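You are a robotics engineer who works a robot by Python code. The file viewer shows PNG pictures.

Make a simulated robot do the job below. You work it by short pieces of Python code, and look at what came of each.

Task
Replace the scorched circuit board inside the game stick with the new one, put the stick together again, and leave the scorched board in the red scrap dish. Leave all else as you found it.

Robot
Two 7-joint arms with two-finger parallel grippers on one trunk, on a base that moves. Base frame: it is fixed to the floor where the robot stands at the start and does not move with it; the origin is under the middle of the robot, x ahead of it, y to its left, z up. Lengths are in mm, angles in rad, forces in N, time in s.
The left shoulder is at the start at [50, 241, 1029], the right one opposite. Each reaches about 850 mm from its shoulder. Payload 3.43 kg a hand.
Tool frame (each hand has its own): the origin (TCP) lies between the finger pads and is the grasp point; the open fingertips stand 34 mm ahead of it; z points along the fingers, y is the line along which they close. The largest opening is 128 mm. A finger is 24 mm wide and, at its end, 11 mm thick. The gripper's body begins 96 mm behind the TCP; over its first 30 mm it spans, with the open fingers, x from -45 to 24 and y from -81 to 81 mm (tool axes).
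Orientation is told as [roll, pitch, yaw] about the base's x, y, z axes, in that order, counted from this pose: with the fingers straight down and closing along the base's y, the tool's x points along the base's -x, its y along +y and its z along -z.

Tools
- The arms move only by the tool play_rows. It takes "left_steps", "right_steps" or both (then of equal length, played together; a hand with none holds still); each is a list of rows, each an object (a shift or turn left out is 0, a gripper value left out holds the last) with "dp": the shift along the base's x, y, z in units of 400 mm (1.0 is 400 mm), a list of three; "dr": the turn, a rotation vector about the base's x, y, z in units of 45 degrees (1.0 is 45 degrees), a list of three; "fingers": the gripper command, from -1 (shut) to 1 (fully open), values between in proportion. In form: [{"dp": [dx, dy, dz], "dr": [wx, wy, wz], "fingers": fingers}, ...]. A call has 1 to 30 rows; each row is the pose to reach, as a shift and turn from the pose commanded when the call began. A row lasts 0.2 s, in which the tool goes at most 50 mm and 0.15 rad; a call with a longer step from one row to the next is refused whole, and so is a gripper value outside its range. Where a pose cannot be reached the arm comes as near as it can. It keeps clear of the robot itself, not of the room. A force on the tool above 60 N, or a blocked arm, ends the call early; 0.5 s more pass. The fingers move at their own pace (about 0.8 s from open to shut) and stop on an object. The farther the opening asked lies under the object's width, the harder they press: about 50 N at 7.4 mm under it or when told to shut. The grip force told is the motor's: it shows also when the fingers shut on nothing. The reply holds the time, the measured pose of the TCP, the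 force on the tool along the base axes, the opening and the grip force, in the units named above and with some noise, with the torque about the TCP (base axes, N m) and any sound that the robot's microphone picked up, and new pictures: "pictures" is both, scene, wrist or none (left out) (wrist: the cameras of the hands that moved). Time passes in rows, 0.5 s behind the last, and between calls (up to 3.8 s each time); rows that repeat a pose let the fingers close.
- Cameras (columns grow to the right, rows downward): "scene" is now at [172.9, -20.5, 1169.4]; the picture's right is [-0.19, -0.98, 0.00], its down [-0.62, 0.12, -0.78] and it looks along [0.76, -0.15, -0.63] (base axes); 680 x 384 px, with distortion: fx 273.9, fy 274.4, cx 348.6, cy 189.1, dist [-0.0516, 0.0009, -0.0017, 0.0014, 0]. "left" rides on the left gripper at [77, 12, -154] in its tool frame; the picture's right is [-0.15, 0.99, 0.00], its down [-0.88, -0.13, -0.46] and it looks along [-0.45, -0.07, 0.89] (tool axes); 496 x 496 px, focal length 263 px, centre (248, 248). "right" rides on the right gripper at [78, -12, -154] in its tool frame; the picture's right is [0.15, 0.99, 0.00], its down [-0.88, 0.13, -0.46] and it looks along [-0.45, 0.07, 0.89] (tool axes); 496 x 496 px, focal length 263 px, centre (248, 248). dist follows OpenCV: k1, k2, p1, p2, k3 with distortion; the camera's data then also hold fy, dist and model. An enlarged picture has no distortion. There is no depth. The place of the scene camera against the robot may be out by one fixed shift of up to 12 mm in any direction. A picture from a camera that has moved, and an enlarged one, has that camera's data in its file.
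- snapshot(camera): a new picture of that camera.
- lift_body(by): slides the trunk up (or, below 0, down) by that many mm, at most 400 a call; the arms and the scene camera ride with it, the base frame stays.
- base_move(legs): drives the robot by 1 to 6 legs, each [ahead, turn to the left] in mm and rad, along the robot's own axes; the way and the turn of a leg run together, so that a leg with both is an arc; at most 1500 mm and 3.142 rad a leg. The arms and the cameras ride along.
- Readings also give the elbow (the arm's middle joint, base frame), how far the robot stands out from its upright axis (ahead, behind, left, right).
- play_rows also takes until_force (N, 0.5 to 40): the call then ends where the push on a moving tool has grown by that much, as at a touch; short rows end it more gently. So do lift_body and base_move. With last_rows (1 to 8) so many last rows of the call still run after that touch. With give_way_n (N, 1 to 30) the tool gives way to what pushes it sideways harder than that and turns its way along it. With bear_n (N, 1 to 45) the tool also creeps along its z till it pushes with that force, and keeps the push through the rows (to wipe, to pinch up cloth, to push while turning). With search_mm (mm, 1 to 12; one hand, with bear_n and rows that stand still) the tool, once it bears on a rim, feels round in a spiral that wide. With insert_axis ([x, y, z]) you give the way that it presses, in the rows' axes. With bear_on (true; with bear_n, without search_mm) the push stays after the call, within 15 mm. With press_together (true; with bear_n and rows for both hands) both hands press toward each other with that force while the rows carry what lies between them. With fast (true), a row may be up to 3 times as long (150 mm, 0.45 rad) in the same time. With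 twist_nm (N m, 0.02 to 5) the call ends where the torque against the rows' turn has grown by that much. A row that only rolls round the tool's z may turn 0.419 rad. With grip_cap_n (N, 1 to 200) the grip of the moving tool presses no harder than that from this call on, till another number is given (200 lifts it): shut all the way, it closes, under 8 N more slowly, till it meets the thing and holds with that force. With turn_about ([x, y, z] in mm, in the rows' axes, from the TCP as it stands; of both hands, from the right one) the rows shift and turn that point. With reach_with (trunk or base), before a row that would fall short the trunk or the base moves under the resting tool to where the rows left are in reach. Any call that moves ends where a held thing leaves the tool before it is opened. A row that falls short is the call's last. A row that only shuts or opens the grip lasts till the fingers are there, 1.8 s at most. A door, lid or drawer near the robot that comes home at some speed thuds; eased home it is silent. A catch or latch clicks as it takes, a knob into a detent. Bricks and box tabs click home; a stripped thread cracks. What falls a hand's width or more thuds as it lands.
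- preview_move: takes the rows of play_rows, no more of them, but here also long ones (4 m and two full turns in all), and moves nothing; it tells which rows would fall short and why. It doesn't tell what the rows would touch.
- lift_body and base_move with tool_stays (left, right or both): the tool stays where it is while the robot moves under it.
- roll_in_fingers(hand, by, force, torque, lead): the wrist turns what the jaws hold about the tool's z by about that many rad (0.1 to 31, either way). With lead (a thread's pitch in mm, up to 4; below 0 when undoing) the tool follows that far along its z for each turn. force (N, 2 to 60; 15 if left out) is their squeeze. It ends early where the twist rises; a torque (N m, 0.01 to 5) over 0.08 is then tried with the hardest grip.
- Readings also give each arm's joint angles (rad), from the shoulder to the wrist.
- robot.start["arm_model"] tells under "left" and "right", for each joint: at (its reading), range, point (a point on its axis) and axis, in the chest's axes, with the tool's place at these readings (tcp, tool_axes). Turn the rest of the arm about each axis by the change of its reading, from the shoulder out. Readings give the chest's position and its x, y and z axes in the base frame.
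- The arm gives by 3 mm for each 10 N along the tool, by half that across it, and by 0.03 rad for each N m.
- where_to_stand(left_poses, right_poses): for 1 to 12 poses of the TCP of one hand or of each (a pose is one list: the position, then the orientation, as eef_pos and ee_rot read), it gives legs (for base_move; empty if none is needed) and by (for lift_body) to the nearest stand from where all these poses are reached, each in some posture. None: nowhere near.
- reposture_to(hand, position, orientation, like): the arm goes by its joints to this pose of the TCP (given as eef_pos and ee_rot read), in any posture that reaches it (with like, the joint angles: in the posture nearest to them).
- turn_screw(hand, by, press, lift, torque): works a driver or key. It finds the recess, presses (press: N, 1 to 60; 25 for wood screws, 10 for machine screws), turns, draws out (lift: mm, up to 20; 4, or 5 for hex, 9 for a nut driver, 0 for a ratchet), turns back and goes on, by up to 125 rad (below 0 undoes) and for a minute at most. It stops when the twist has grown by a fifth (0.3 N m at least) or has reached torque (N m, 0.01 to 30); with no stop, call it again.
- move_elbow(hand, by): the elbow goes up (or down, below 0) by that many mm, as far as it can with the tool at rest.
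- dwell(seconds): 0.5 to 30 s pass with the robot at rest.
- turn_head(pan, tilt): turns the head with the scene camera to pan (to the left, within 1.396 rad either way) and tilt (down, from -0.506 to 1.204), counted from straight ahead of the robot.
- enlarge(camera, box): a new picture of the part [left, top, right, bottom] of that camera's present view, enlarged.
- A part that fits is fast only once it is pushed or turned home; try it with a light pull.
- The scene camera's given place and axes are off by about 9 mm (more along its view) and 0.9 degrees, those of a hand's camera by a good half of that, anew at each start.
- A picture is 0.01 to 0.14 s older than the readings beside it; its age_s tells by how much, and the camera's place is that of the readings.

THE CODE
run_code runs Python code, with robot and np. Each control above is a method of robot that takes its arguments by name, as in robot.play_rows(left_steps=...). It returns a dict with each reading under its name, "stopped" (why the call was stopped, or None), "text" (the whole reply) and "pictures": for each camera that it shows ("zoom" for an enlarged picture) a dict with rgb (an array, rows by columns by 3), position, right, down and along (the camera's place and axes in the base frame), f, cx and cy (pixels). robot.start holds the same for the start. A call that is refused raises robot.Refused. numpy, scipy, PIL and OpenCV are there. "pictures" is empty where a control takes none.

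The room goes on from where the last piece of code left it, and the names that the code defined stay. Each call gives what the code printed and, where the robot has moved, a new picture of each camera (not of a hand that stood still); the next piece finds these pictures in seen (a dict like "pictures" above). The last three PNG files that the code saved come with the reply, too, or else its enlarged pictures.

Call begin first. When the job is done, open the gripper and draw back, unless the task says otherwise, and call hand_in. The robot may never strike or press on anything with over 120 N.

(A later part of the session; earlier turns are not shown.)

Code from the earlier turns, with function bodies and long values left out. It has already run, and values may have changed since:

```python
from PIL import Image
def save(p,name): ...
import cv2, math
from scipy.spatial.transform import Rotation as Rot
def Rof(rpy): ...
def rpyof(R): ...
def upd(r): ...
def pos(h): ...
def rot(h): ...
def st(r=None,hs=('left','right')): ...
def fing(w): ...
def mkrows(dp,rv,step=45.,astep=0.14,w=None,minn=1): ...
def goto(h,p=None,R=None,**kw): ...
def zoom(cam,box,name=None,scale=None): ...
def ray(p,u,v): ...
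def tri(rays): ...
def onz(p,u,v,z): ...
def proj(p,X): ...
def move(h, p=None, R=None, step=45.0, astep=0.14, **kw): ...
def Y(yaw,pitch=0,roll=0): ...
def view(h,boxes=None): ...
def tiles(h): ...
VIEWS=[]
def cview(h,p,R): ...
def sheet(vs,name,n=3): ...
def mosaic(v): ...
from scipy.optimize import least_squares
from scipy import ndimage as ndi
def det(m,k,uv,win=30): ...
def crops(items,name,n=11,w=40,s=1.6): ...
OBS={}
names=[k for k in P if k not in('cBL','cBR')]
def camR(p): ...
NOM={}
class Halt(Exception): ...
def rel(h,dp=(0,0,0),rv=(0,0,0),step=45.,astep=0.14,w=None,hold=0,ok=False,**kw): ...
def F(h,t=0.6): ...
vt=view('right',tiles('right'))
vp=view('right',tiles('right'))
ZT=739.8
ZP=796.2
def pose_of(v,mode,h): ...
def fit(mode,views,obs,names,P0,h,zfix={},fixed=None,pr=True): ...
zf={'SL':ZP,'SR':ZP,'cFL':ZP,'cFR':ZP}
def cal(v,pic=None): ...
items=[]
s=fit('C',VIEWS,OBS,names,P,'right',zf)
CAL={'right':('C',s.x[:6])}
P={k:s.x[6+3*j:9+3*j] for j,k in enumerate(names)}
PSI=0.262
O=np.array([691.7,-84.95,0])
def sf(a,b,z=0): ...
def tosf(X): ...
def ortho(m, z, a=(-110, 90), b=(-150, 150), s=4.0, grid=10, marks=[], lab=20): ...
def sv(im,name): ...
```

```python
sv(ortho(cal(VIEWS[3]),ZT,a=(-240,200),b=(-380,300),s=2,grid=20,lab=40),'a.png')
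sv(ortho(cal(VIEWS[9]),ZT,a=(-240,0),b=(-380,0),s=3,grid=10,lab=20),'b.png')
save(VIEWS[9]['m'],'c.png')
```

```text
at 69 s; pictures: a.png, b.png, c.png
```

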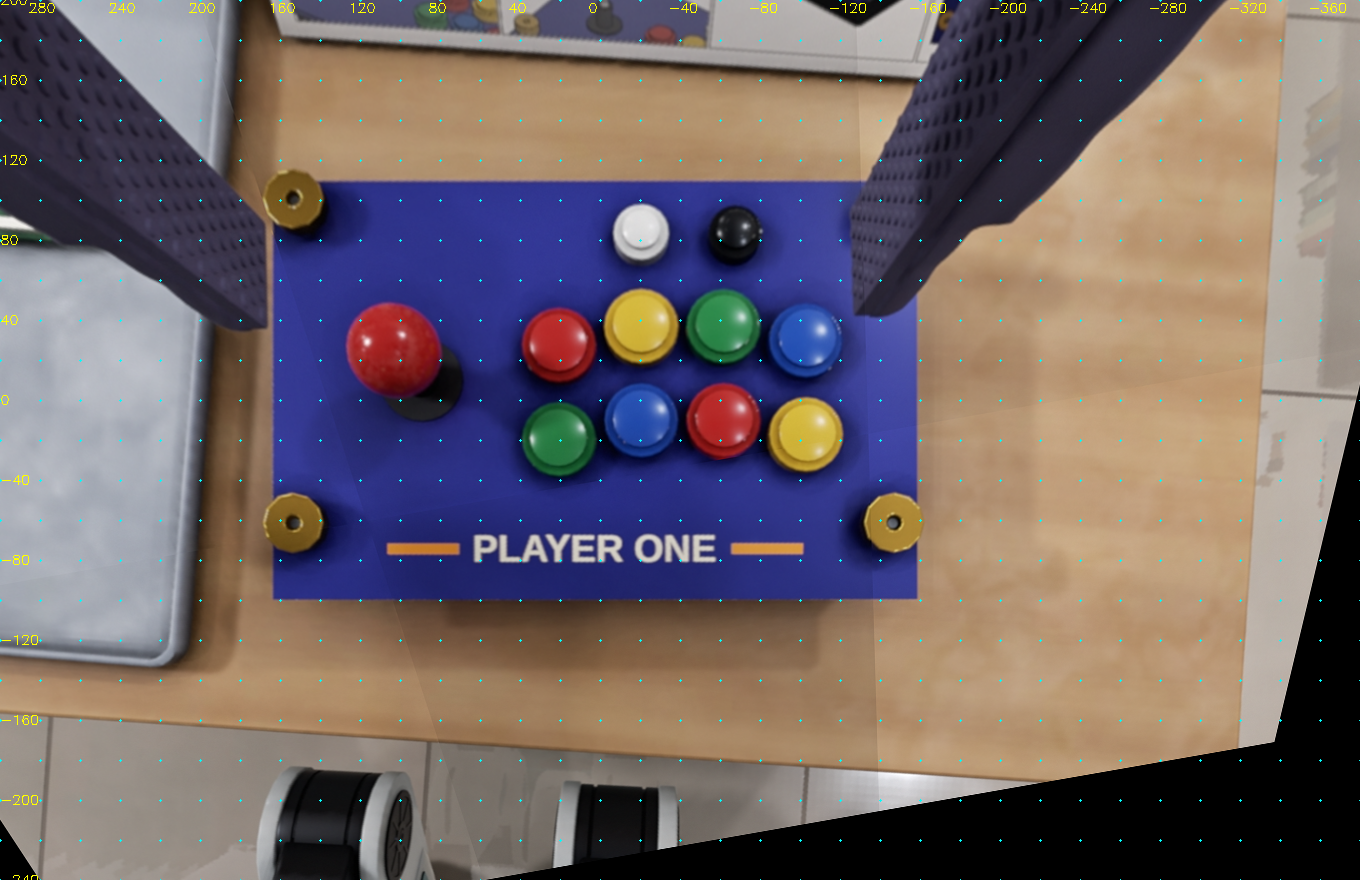

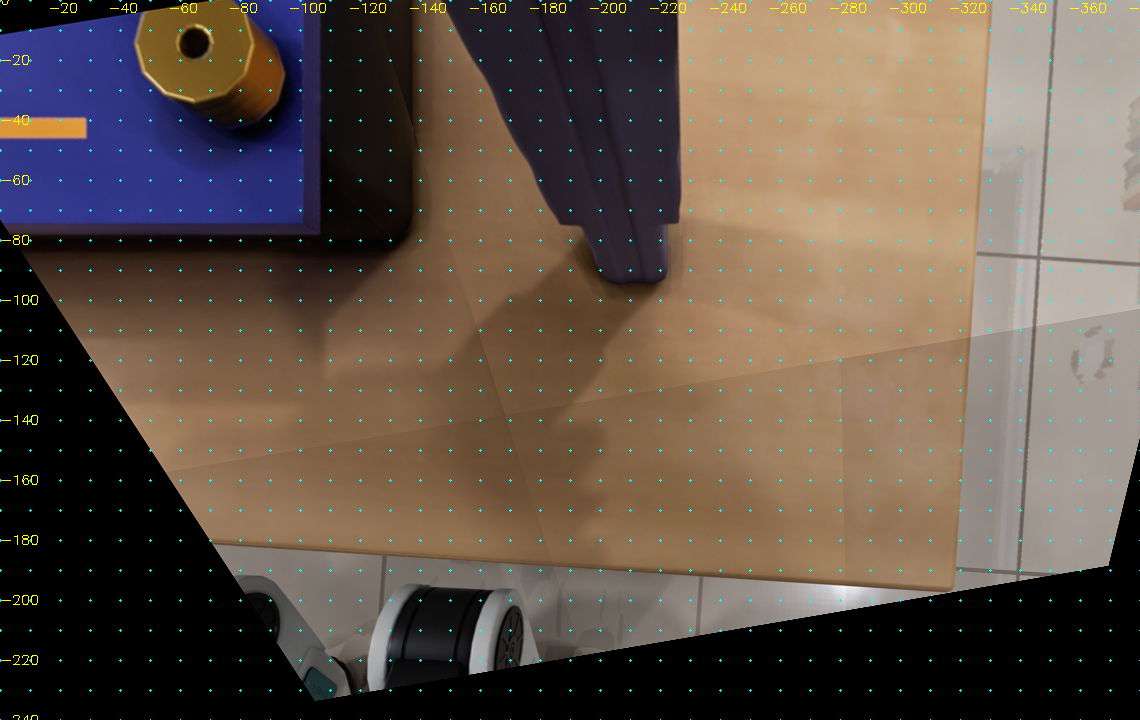

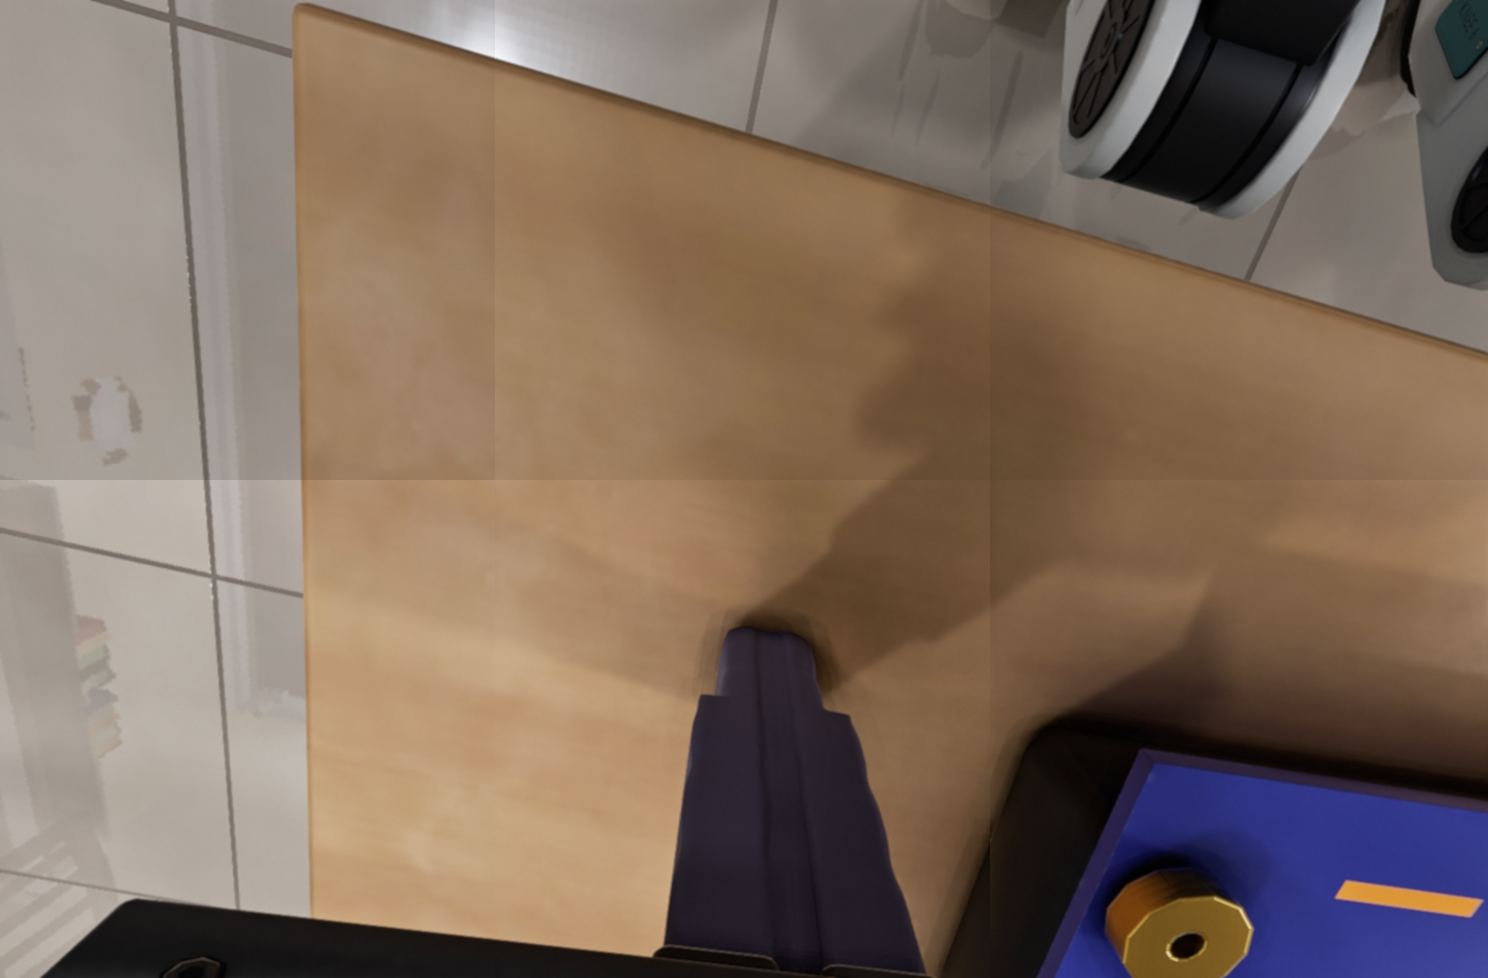

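```python
r=move('right',[600,-360,960],Y(PSI),w=60)
nv=len(VIEWS)
r=move('left',[600,150,1000],Y(PSI))
for p,yw in [(sf(-30,60,945),PSI),(sf(-50,0,935),PSI),(sf(-50,40,900),0.0),(sf(-40,40,950),-0.8),(sf(-40,60,950),-1.6),(sf(-40,60,950),-0.2),(sf(-40,30,950),1.1),(sf(-40,40,950),2.0)]:
    v=cview('left',p,Y(yw)); v['m']=mosaic(v)
sheet(VIEWS[nv:],'a.png',4)
```

```text
11 [645.1 -33.  946.8] [-0.   -0.    0.26] [  76.5    10.24 -151.66] [210.5, -69.8, 1026.6] [2.101, 0.016, -1.766, 1.321, 2.128, -1.536, 1.302]
12 [645.6 -97.8 936.3] [0.   0.   0.26] [  76.23    8.59 -153.55] [210.5, -69.8, 1027.2] [2.075, -0.19, -1.758, 1.133, 2.142, -1.548, 1.319]
13 [632.7 -61.4 900.1] [ 0. -0.  0.] [  76.84   10.99 -152.53] [210.5, -69.8, 1027.2] [2.016, -0.038, -1.763, 1.379, 2.049, -1.47, 1.141]
14 [641.6 -54.5 949.1] [-0.   0.  -0.8] [  75.19   10.25 -152.43] [211.2, -70.4, 1029.3] [2.004, -0.038, -1.623, 1.271, 2.007, -1.634, 0.304]
15 [638.1 -39.4 949.7] [-0.  -0.  -1.6] [  76.23   12.3  -153.  ] [210.2, -71.0, 1027.8] [1.957, 0.023, -1.552, 1.335, 1.944, -1.682, -0.473]
16 [636.9 -36.5 951.2] [ 0.   0.  -0.2] [  77.24    9.68 -153.65] [209.3, -71.1, 1026.7] [2.079, 0.019, -1.707, 1.34, 2.094, -1.576, 0.88]
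17 [644.  -67.3 948.2] [0.   0.01 1.1 ] [  77.55    9.18 -153.83] [211.0, -70.9, 1028.3] [2.176, -0.105, -1.864, 1.225, 2.264, -1.484, 2.1]
18 [643.3 -56.2 950.6] [-0. -0.  2.] [  78.83   10.64 -153.25] [211.0, -70.9, 1027.9] [2.29, -0.117, -2.014, 1.255, 2.424, -1.401, 2.913]
at 89 s; pictures: scene, right, left, a.png
```

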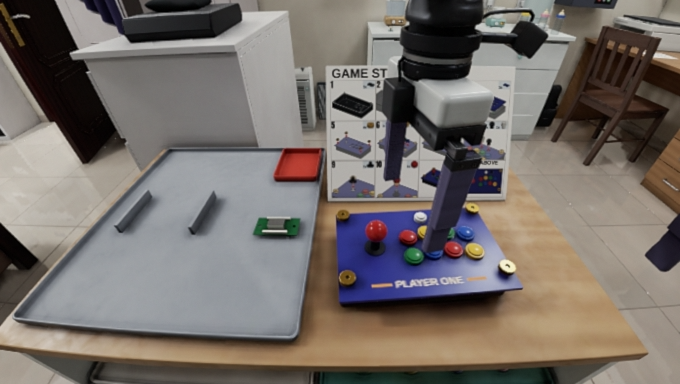

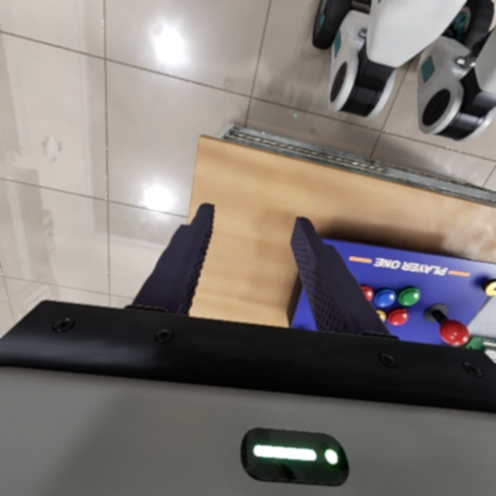

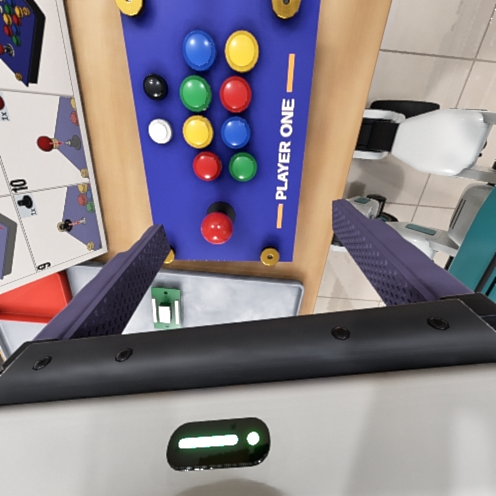

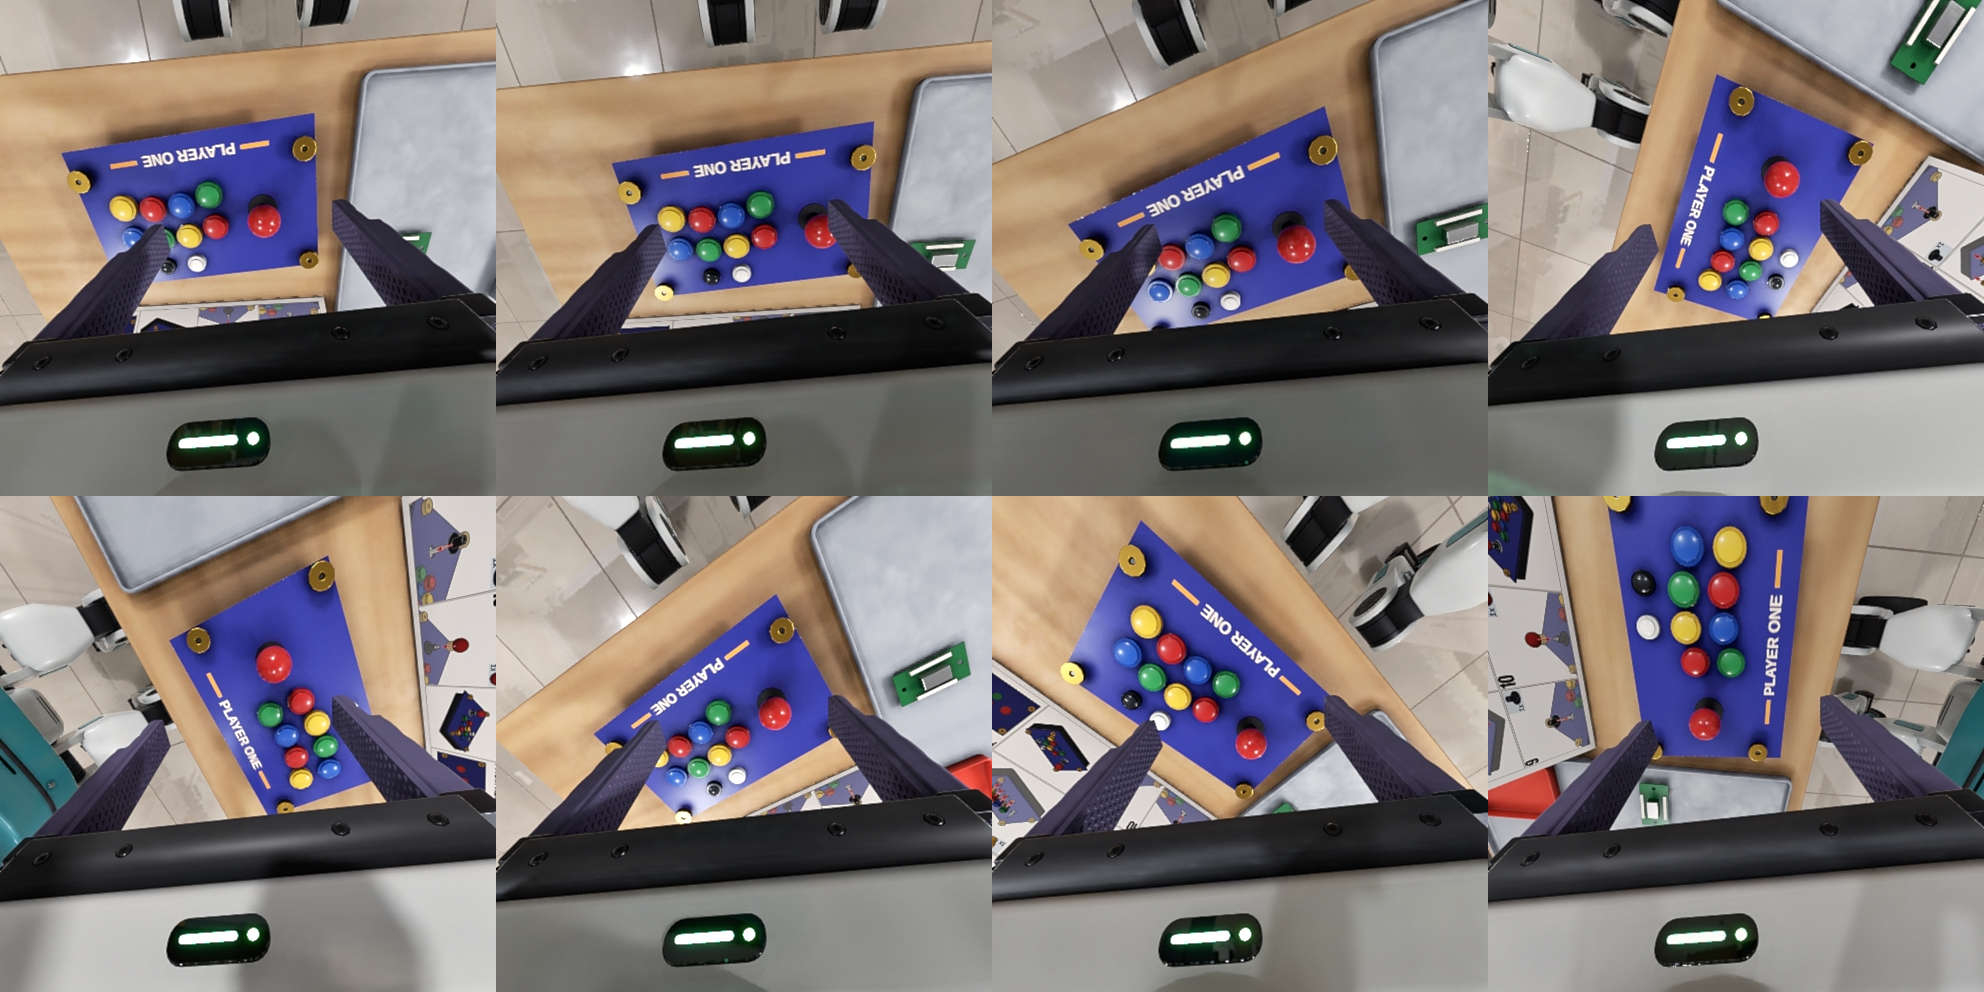

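```python
LV=list(range(11,19))
NOM['left']=(np.mean([VIEWS[i]['R'].T@(VIEWS[i]['pic']['position']-VIEWS[i]['p']) for i in LV],0),Rot.from_matrix([VIEWS[i]['R'].T@camR(VIEWS[i]['pic']) for i in LV]).mean().as_matrix())
OL={};items=[]
for i in LV:
    v=VIEWS[i]
    for k in names:
        q=det(v['m'],k,proj(v['m'],P[k])); items.append((v['m'],q,'%d %s'%(i,k)))
        if q is not None: OL[i,k]=q
crops(items,'a.png',n=9)
```

```text
at 89 s; pictures: a.png
```

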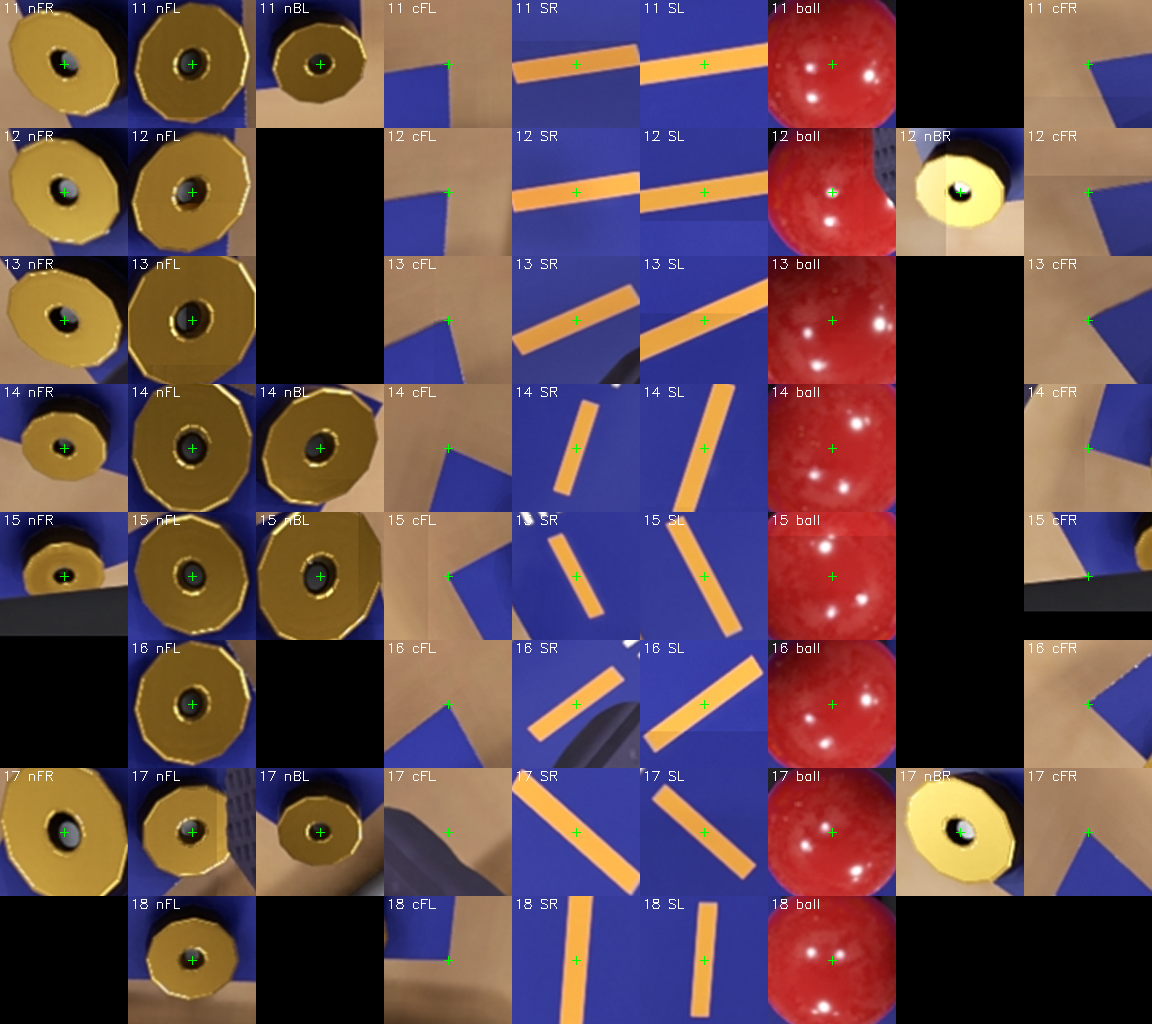

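```python
for key in [(12,'ball'),(15,'cFR'),(17,'cFL')]: OL.pop(key,None)
for mode in 'ABC':
    s=fit(mode,VIEWS,OL,names,P,'left',zf)
    print({k:(s.x[6+3*j:9+3*j]-P[k]).round(1).tolist() for j,k in enumerate(names)})
CAL['left']=('C',s.x[:6])
def look(h):
    v=view(h,tiles(h)); v['m']=mosaic(v); v['c']=cal(v); return v['c']
r=move('left',[690,185,950],Y(PSI))
r=move('left',[690,185,870],Y(PSI))
mb1=look('left')
r=move('left',[690,200,870],Y(-0.8))
mb2=look('left')
r=move('left',[620,260,960],Y(PSI))
save(mb1,'a.png');save(mb2,'b.png')
```

```text
A rms mm 0.4563695335689339 mount [  1.03   1.24  -4.63   1.45  -0.75 -24.32]
{'nFR': [4.9, -1.6, -0.3], 'nFL': [-1.0, -1.6, 0.3], 'nBL': [-1.2, 0.9, 0.4], 'cFL': [-1.2, -2.2, 0.0], 'SR': [3.6, -1.6, -0.0], 'SL': [0.3, -1.7, 0.0], 'ball': [-0.2, -0.6, 1.5], 'nBR': [5.1, 1.2, 0.1], 'cFR': [5.0, -2.1, -0.0]}
B rms mm 0.6075181763598448 mount [  4.67  -2.35   1.1   -3.42 -15.91  -1.6 ]
{'nFR': [-1.6, 2.5, 0.9], 'nFL': [1.0, -0.7, -1.7], 'nBL': [-1.0, -2.4, -0.6], 'cFL': [1.8, -0.8, 0.0], 'SR': [-0.6, 1.7, -0.0], 'SL': [0.8, -0.2, -0.0], 'ball': [-0.3, -1.1, -0.7], 'nBR': [-6.3, 1.7, 4.3], 'cFR': [-1.1, 2.6, 0.0]}
C rms mm 0.4637229133581294 mount [  2.83  -0.39  -2.03  -0.62  -8.24 -13.05]
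{'nFR': [1.7, 0.3, 0.3], 'nFL': [-0.1, -1.1, -0.6], 'nBL': [-1.0, -0.7, -0.0], 'cFL': [0.2, -1.4, 0.0], 'SR': [1.5, -0.1, -0.0], 'SL': [0.5, -1.0, 0.0], 'ball': [-0.2, -0.8, 0.4], 'nBR': [-0.4, 1.3, 2.1], 'cFR': [1.9, 0.0, 0.0]}
at 98 s; pictures: scene, left, a.png, b.png
```

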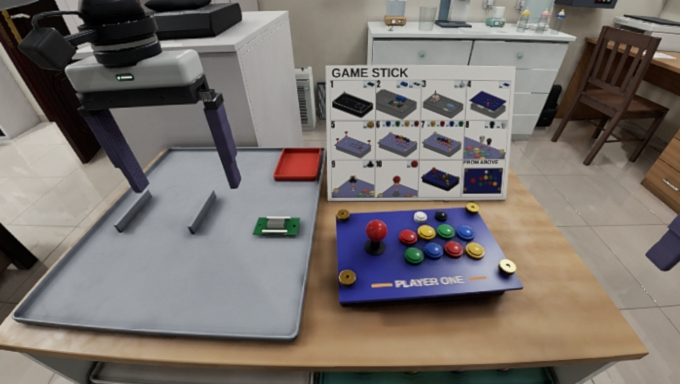

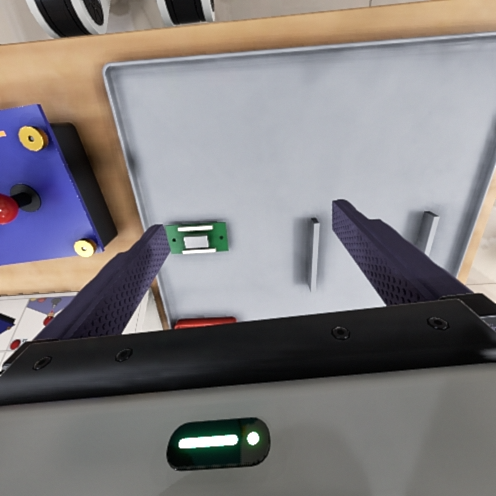

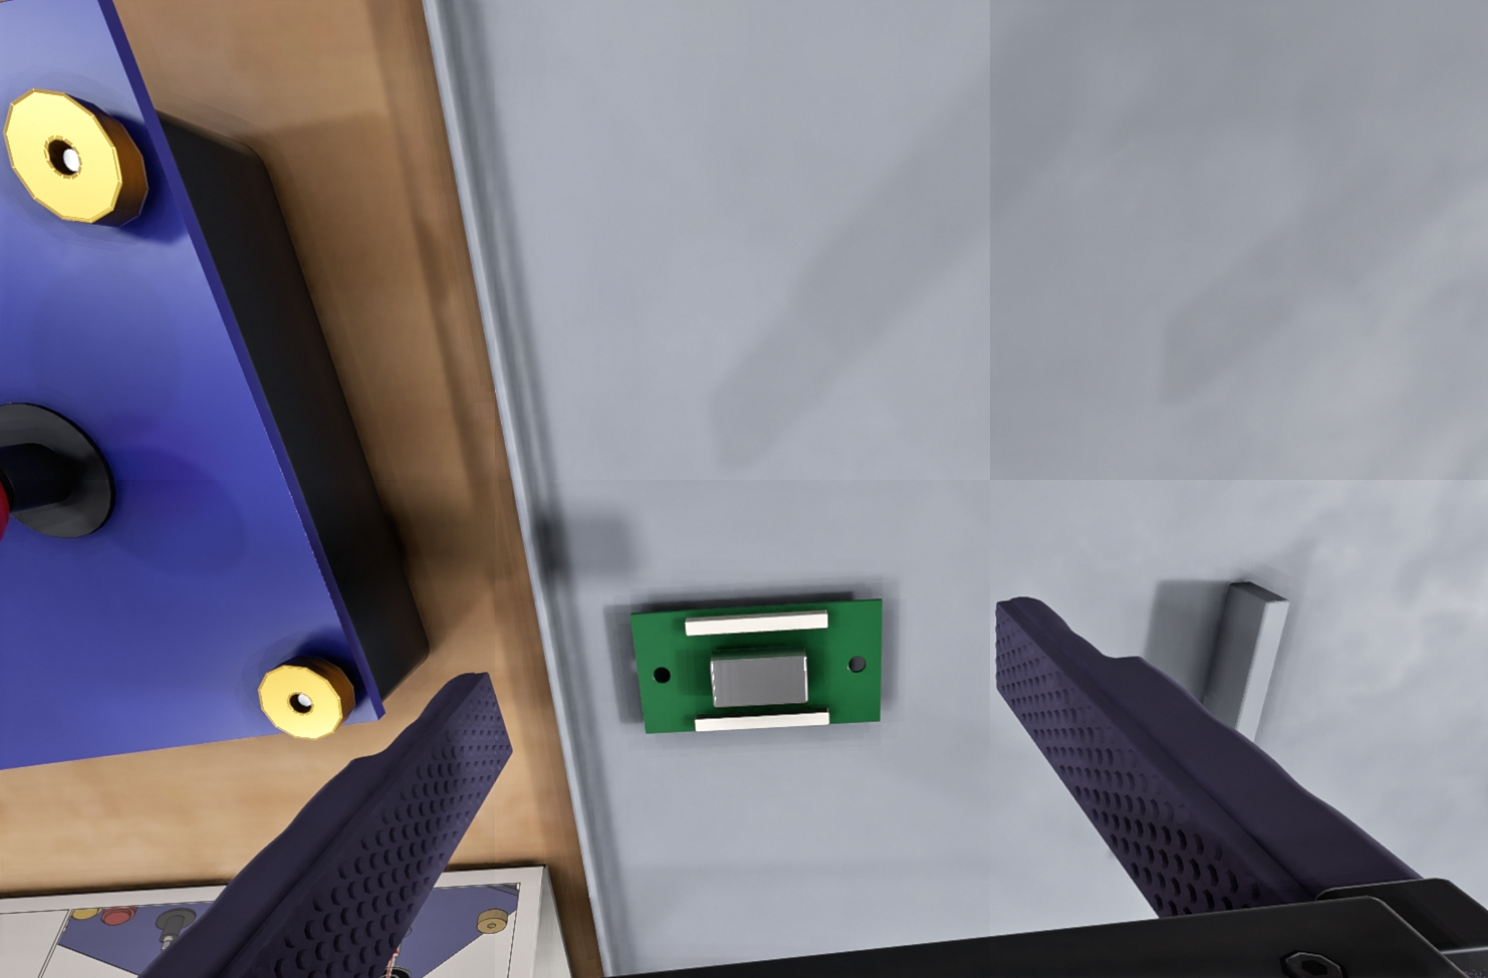

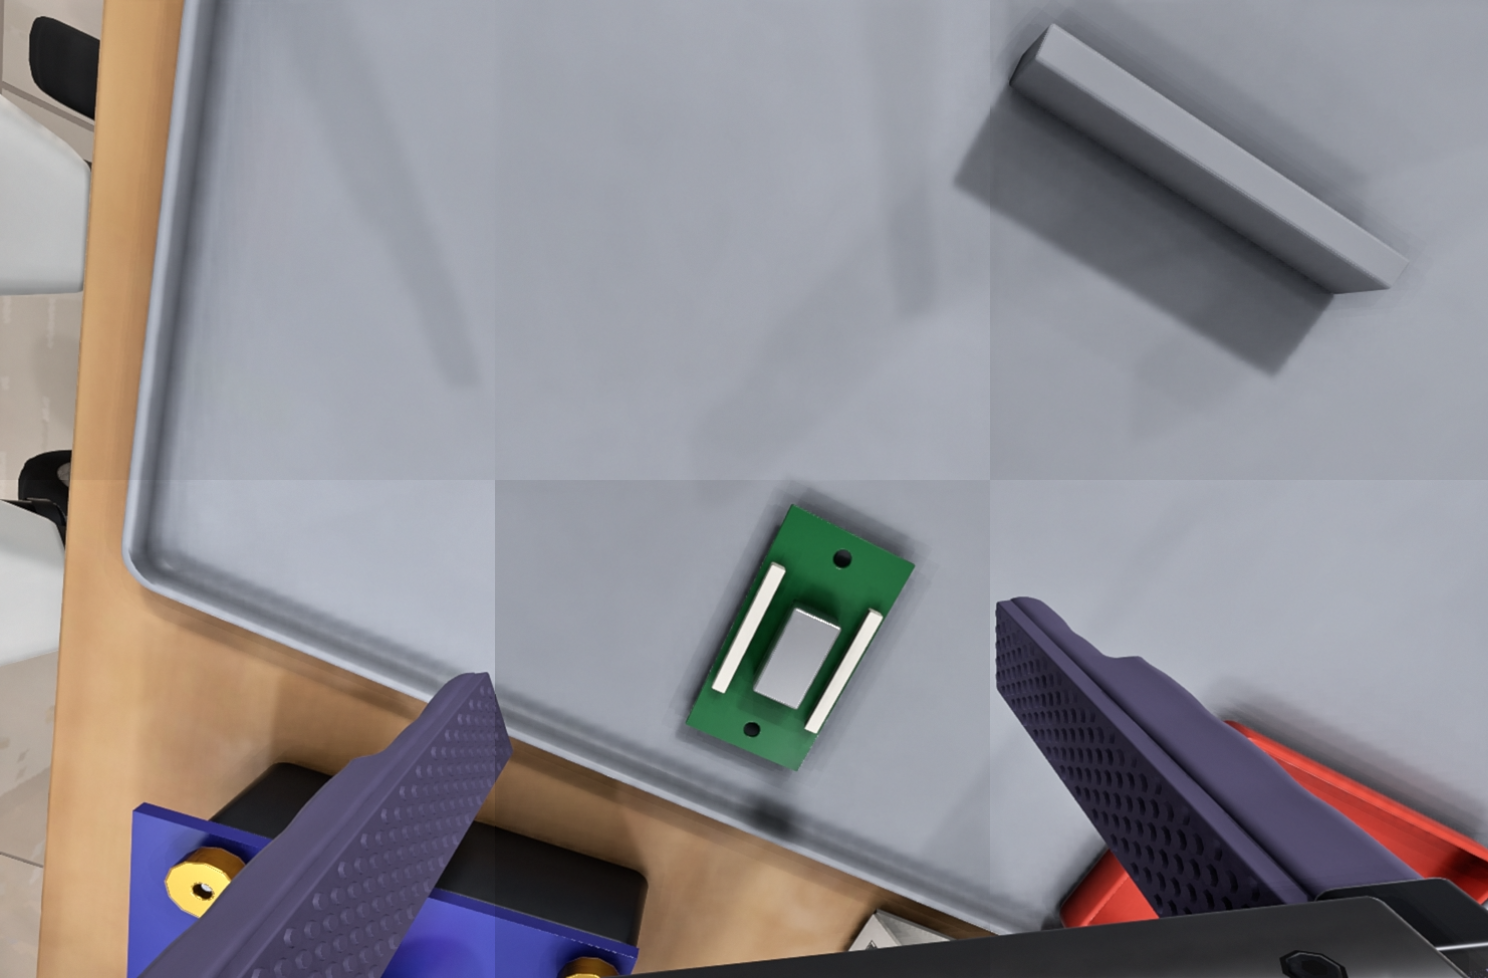

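```python
for mode in 'ABC':
    s=fit(mode,VIEWS,OL,names,P,'left',fixed=P)
CAL['left']=('C',s.x[:6])
mb1=cal(VIEWS[19]);mb2=cal(VIEWS[20])
pts={'holeL':((857,664),(842,558)),'holeR':((662,675),(752,729)),'cFL':((881,599),(792,505)),'cBL':((880,721),(915,565)),'cFR':((631,614),(687,722)),'cBR':((646,733),(797,770)),
'blkFL':((806,652),(797,609)),'blkBL':((807,702),(840,627)),'blkFR':((711,657),(755,691)),'blkBR':((715,707),(797,709)),'w1':((827,627),(786,569)),'rail':((1287,601),(1052,24))}
B={}
for k,(q1,q2) in pts.items():
    X,e=tri([ray(mb1,*q1),ray(mb2,*q2)]); B[k]=X; print(k,X,tosf(X),e)
```

```text
A rms mm 0.8740267139810993 mount [ 1.95 -1.83 -3.76 -5.25 -6.27 -3.3 ]
B rms mm 0.6862892798497298 mount [  3.29  -0.84  -3.42  -1.98 -10.1   -5.87]
C rms mm 0.6140036979954783 mount [ 2.73 -1.34 -3.57 -3.7  -8.54 -4.64]
holeL [712.4  229.15 752.12] [101.35 298.02 752.12] [0.07, 0.07]
holeR [725.45 157.8  753.09] [ 95.47 225.73 753.09] [0.28, 0.28]
cFL [687.47 233.18 750.99] [ 78.31 308.37 750.99] [0.24, 0.24]
cBL [734.38 242.18 752.32] [125.95 304.91 752.32] [0.15, 0.15]
cFR [703.88 144.86 751.41] [ 71.28 218.81 751.41] [0.3, 0.3]
cBR [750.68 153.37 752.39] [118.7  214.91 752.39] [0.25, 0.25]
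blkFL [707.5  208.12 762.02] [ 91.17 278.98 762.02] [1.2, 1.2]
blkBL [724.23 211.65 764.39] [108.24 278.06 764.39] [0.19, 0.19]
blkFR [713.76 174.83 761.84] [ 88.59 245.2  761.84] [1.36, 1.36]
blkBR [730.52 178.62 764.95] [105.77 244.52 764.95] [0.27, 0.27]
w1 [698.42 215.28 755.46] [ 84.25 288.24 755.46] [0.02, 0.02]
rail [667.45 367.72 763.38] [ 93.82 443.51 763.38] [0.1, 0.1]
at 98 s; pictures: none, as the robot has not moved
```

```python
def settle(h,p,R,tol=0.4,n=3):
    for i in range(n):
        e=np.array(p)-pos(h); a=Rot.from_matrix(R@rot(h).T).as_rotvec()
        if np.linalg.norm(e)<tol and np.linalg.norm(a)<0.004: break
        rel(h,e,a)
    return pos(h)
def zoomat(h,X,half=42,mode=None):
    # sharp calibrated picture around the 3D point X
    s=robot.snapshot(camera=h)['pictures'][h]
    v={'h':h,'p':pos(h),'R':rot(h),'pic':s}
    c=cal(v,s); q=proj(c,X)
    u=np.clip(round(q[0]),half,496-half); w=np.clip(round(q[1]),half,496-half)
    z=zoom(h,[u-half,w-half,u+half,w+half])
    if mode:
        old=CAL[h]; CAL[h]=(mode,old[1]); c=cal(v,z); CAL[h]=old
        return c
    return cal(v,z)
def findball(m,R=17.5):
    im=m['rgb'].astype(float); Rr,G,Bb=im[...,0],im[...,1],im[...,2]
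    mk=ndi.binary_fill_holes((Rr>1.8*G)&(Rr>1.2*Bb)&(Rr>50))
    lab,n=ndi.label(mk); H,W=mk.shape
    i=lab[H//2,W//2]
    cs,_=cv2.findContours((lab==i).astype(np.uint8),cv2.RETR_EXTERNAL,cv2.CHAIN_APPROX_NONE)
    c=cs[0][:,0,:]+.5
    D=np.array([ray(m,*q)[1] for q in c[::3]])
    def res(x):
        d=x/np.linalg.norm(x); return (np.arccos(D@d)-np.arcsin(R/np.linalg.norm(x)))*np.linalg.norm(x)
    d0=D.mean(0); s=least_squares(res,d0*200,loss='cauchy',f_scale=0.2)
    return m['position']+s.x, np.median(np.abs(s.fun))
YB=PSI-np.pi/2
r=move('right',sf(-4.1,75.1,930),Y(YB),w=60)
r=move('right',sf(-4.1,75.1,895),Y(YB)); print(settle('right',sf(-4.1,75.1,895),Y(YB))); st(hs=['right'])
m=zoomat('right',sf(-4,75,836)); save(m,'a.png')
X,e=findball(m); print(tosf(X),e, tosf(onz(m,*proj(m,X),836.2)))
```

```text
[668.  -13.4 895.5]
right p [668.0, -13.4, 895.5] rpy [0.005, 0.0, -1.304] F [0.8, -0.3, -0.9] M [0.0, 0.0, -0.04] w 59.9 g 0.2
t 102.5 stopped None ["right joints allow a turn about the tool's z of: [3.84, -2.618]"]
[ -4.73  74.19 835.84] 0.1254701702877299 [ -4.76  74.32 836.2 ]
at 102 s; pictures: scene, right, a.png
```

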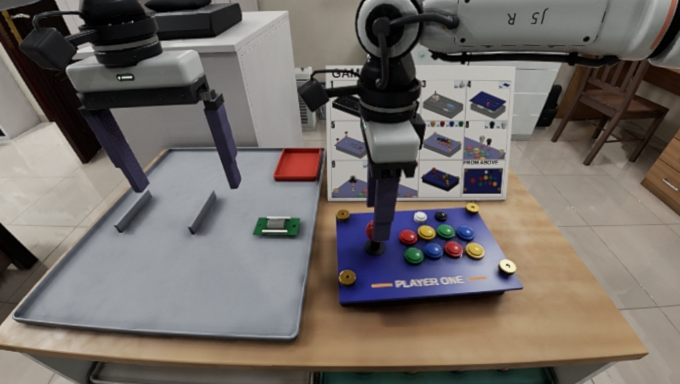

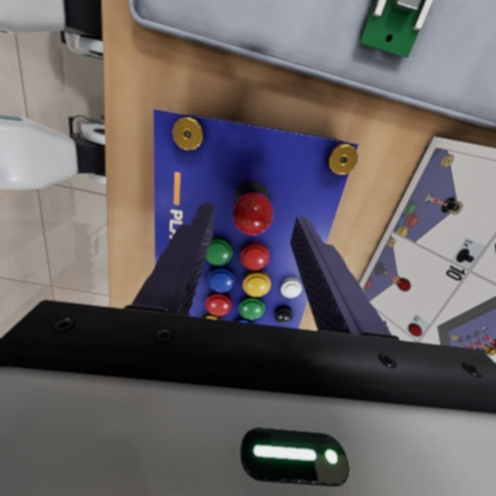

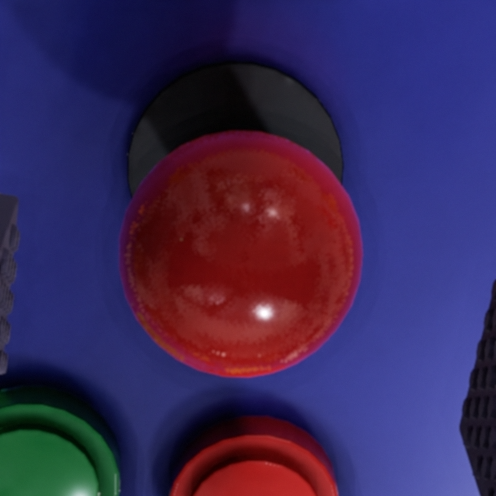

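```python
pb=sf(-4.4,74.7,858)
r=move('right',pb,Y(YB),step=10,w=48); settle('right',pb,Y(YB))
print(F('right',1.0))
m=zoomat('right',sf(-4,75,836),half=50); X,e=findball(m); print(tosf(X),e,rot('right').T@(X-pos('right')))
r=rel('right',w=0,grip_cap_n=12); r=rel('right',hold=3); st(hs=['right']); print(F('right',1.0))
m=zoomat('right',sf(-4,75,836),half=50); save(m,'a.png')
```

```text
(array([-0.7, -0.4, -1.1]), array([-0.03,  0.01,  0.05]))
[ -4.42  73.69 835.12] 0.24219174083088094 [-1.5  -0.83 22.68]
right p [668.9, -13.2, 857.8] rpy [0.007, 0.0, -1.304] F [0.0, -0.3, 1.5] M [-0.02, 0.01, -0.01] w 33.7 g 11.9
t 108.7 stopped None ["right joints allow a turn about the tool's z of: [3.84, -2.618]"]
(array([ 0. ,  0.8, -0.9]), array([ 0.02,  0.03, -0.03]))
at 110 s; pictures: scene, right, a.png
```

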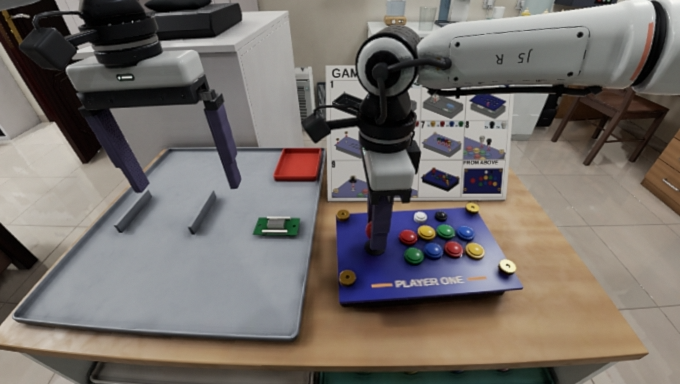

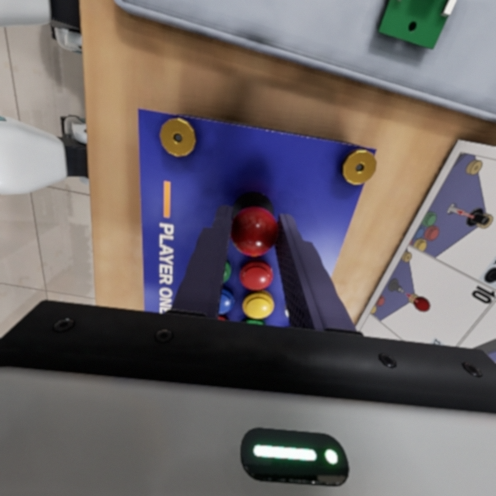

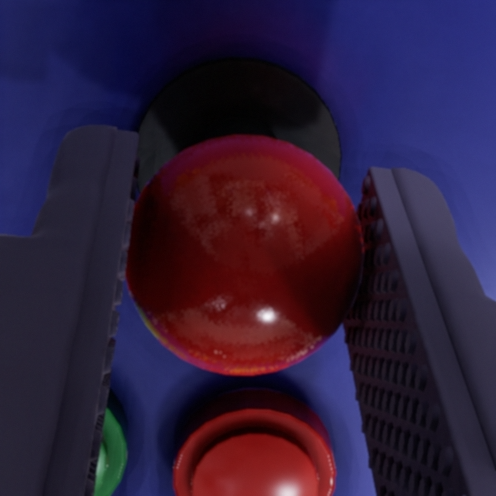

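```python
r=rel('right',w=0,grip_cap_n=30,hold=2)
for i in range(4):
    r=rel('right',[0,0,0.05],[0,0,0.15],astep=0.08,twist_nm=0.5); print(r['stopped'],r['right_ee_rot'],r['right_gripper_width'],F('right',1.0))
st(hs=['right'])
m=zoomat('right',sf(-4,75,836),half=50); save(m,'a.png')
```

```text
None [0.006, 0.001, -1.164] 33.0 (array([-0.3,  0.1,  0.3]), array([ 0.01,  0.04, -0.24]))
None [0.003, 0.0, -1.014] 33.0 (array([ 0.3, -0.2,  0.2]), array([ 0.01,  0.02, -0.14]))
None [0.005, -0.001, -0.862] 33.0 (array([-0.5,  0.1,  0.4]), array([-0.05,  0.04,  0.01]))
None [0.004, 0.0, -0.707] 33.0 (array([ 0.6,  0.5, -0.2]), array([0.03, 0.  , 0.02]))
right p [668.1, -12.8, 860.4] rpy [0.004, 0.0, -0.707] F [0.6, 0.5, -0.2] M [0.03, 0.0, 0.02] w 33.0 g 28.5
t 117.9 stopped None []
at 118 s; pictures: scene, right, a.png
```

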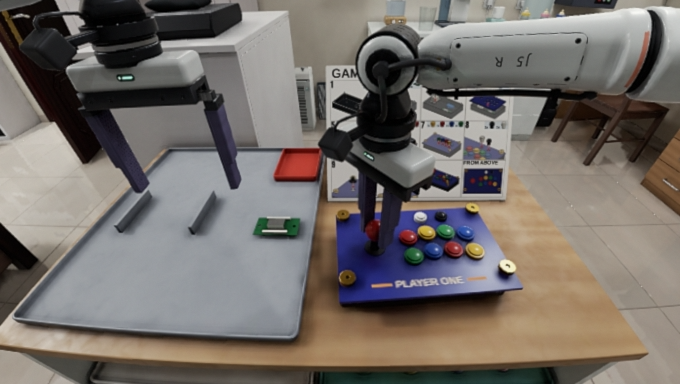

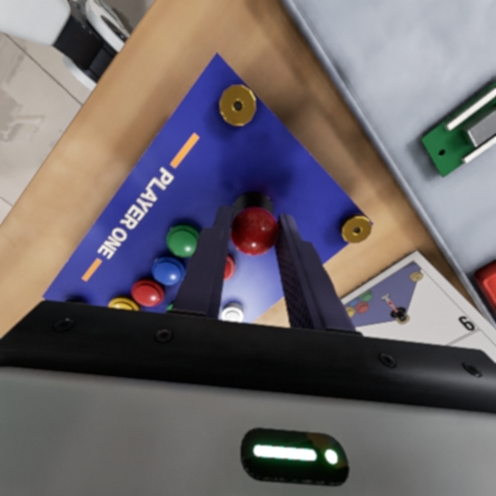

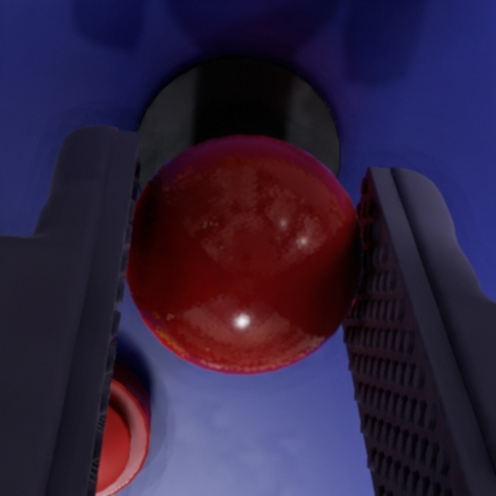

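```python
X0,e=findball(m); print(tosf(X0),rot('right').T@(X0-pos('right')))
r=upd(robot.roll_in_fingers(hand='right',by=-6.28,force=15,lead=-1.5)); print(r['text'])
m=zoomat('right',sf(-4,75,836),half=50); save(m,'a.png')
X,e=findball(m); print(tosf(X),rot('right').T@(X-pos('right')))
```

```text
[ -4.04  73.62 836.95] [-1.84 -1.27 23.44]
time_s: 151.7
left_eef_pos: [619.8, 259.7, 957.9]
left_ee_rot: [0.002, 0.0, 0.258]
left_ft_force: [0.2, 0.6, 0.2]
left_mean force: [-0.26, -0.15, 0.02]
left_moment: [0.0, -0.04, -0.01]
left_gripper_width: 127.8
left_grip_force: 0.1
left_joint angles: [2.199, 0.754, -1.92, 1.613, 2.018, -1.655, 0.848]
left_elbow: [361.9, 409.7, 1164.7]
right_eef_pos: [668.7, -15.2, 860.2]
right_ee_rot: [0.017, 0.0, -0.699]
right_ft_force: [0.6, 0.8, -0.1]
right_mean force: [-0.04, -0.03, -0.48]
right_moment: [-0.02, 0.01, 0.01]
right_gripper_width: 51.6
right_grip_force: 0.1
right_joint angles: [1.747, 0.325, -1.583, 1.58, -1.412, 1.6, -0.977]
right_elbow: [614.3, -313.3, 1082.2]
trunk travel left (down, up): [-199.0, 202.0]
robot x, y, heading: [210.5, -69.4, 0.21]
stands out: [524.0, 280.0, 510.0, 377.0]
chest position: [210.8, -70.3, 1027.8]
chest axes: [[0.9784, 0.2067, 0.0], [-0.2067, 0.9784, 0.0], [0.0, 0.0, 1.0]]
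head pan, tilt: [0.0, 0.681]
fingers rolled: -6.283
strokes: 4
[ -4.02  73.24 836.16] [-0.14 -0.35 24.04]
at 152 s; pictures: scene, right, a.png
```

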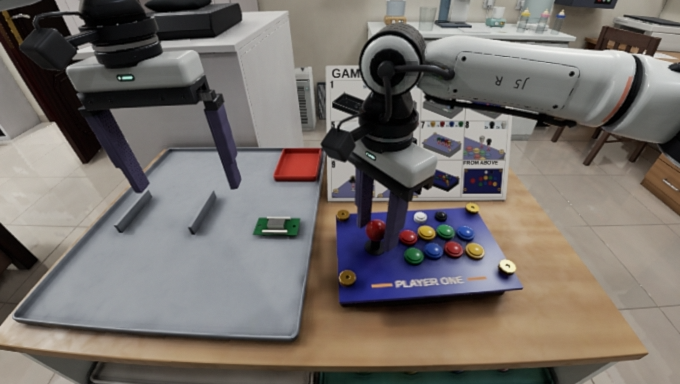

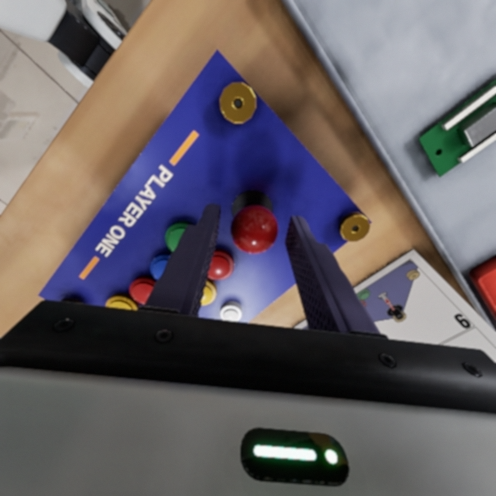

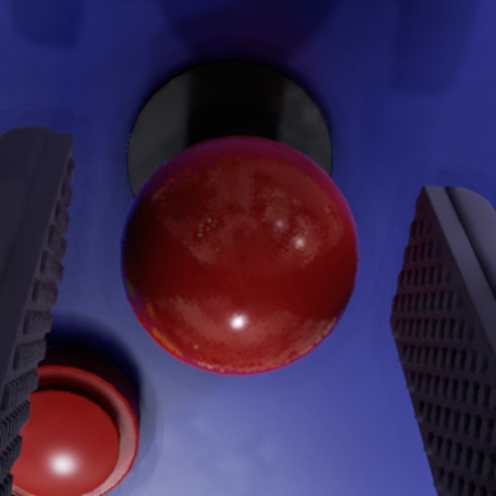

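```python
r=move('right',sf(-4.2,74.2,860),Y(-0.7)); st(hs=['right'])
z0=zoom('scene',[345,215,405,265])
r=upd(robot.roll_in_fingers(hand='right',by=-12.56,force=15,lead=-1.25)); st(hs=['right'])
z1=zoom('scene',[345,215,405,265])
sv(np.vstack([z0['rgb'],z1['rgb']]),'b.png')
m=zoomat('right',sf(-4,75,836),half=50); save(m,'a.png')
X,e=findball(m); print(tosf(X),rot('right').T@(X-pos('right')))
```

```text
right p [667.1, -13.4, 861.6] rpy [0.003, -0.002, -0.698] F [-1.0, -0.5, 0.2] M [0.03, 0.01, -0.01] w 51.6 g 0.1
t 152.2 stopped None ["right joints allow a turn about the tool's z of: [4.363, -1.92]"]
right p [668.5, -14.8, 862.6] rpy [0.004, -0.005, -0.694] F [1.0, -0.2, 0.5] M [0.01, -0.02, 0.01] w 51.6 g 0.1
t 215.6 stopped None ['fingers rolled: -12.566', 'strokes: 6']
[ -3.82  73.53 837.91] [-0.31  0.11 24.69]
at 216 s; pictures: scene, b.png, a.png
```

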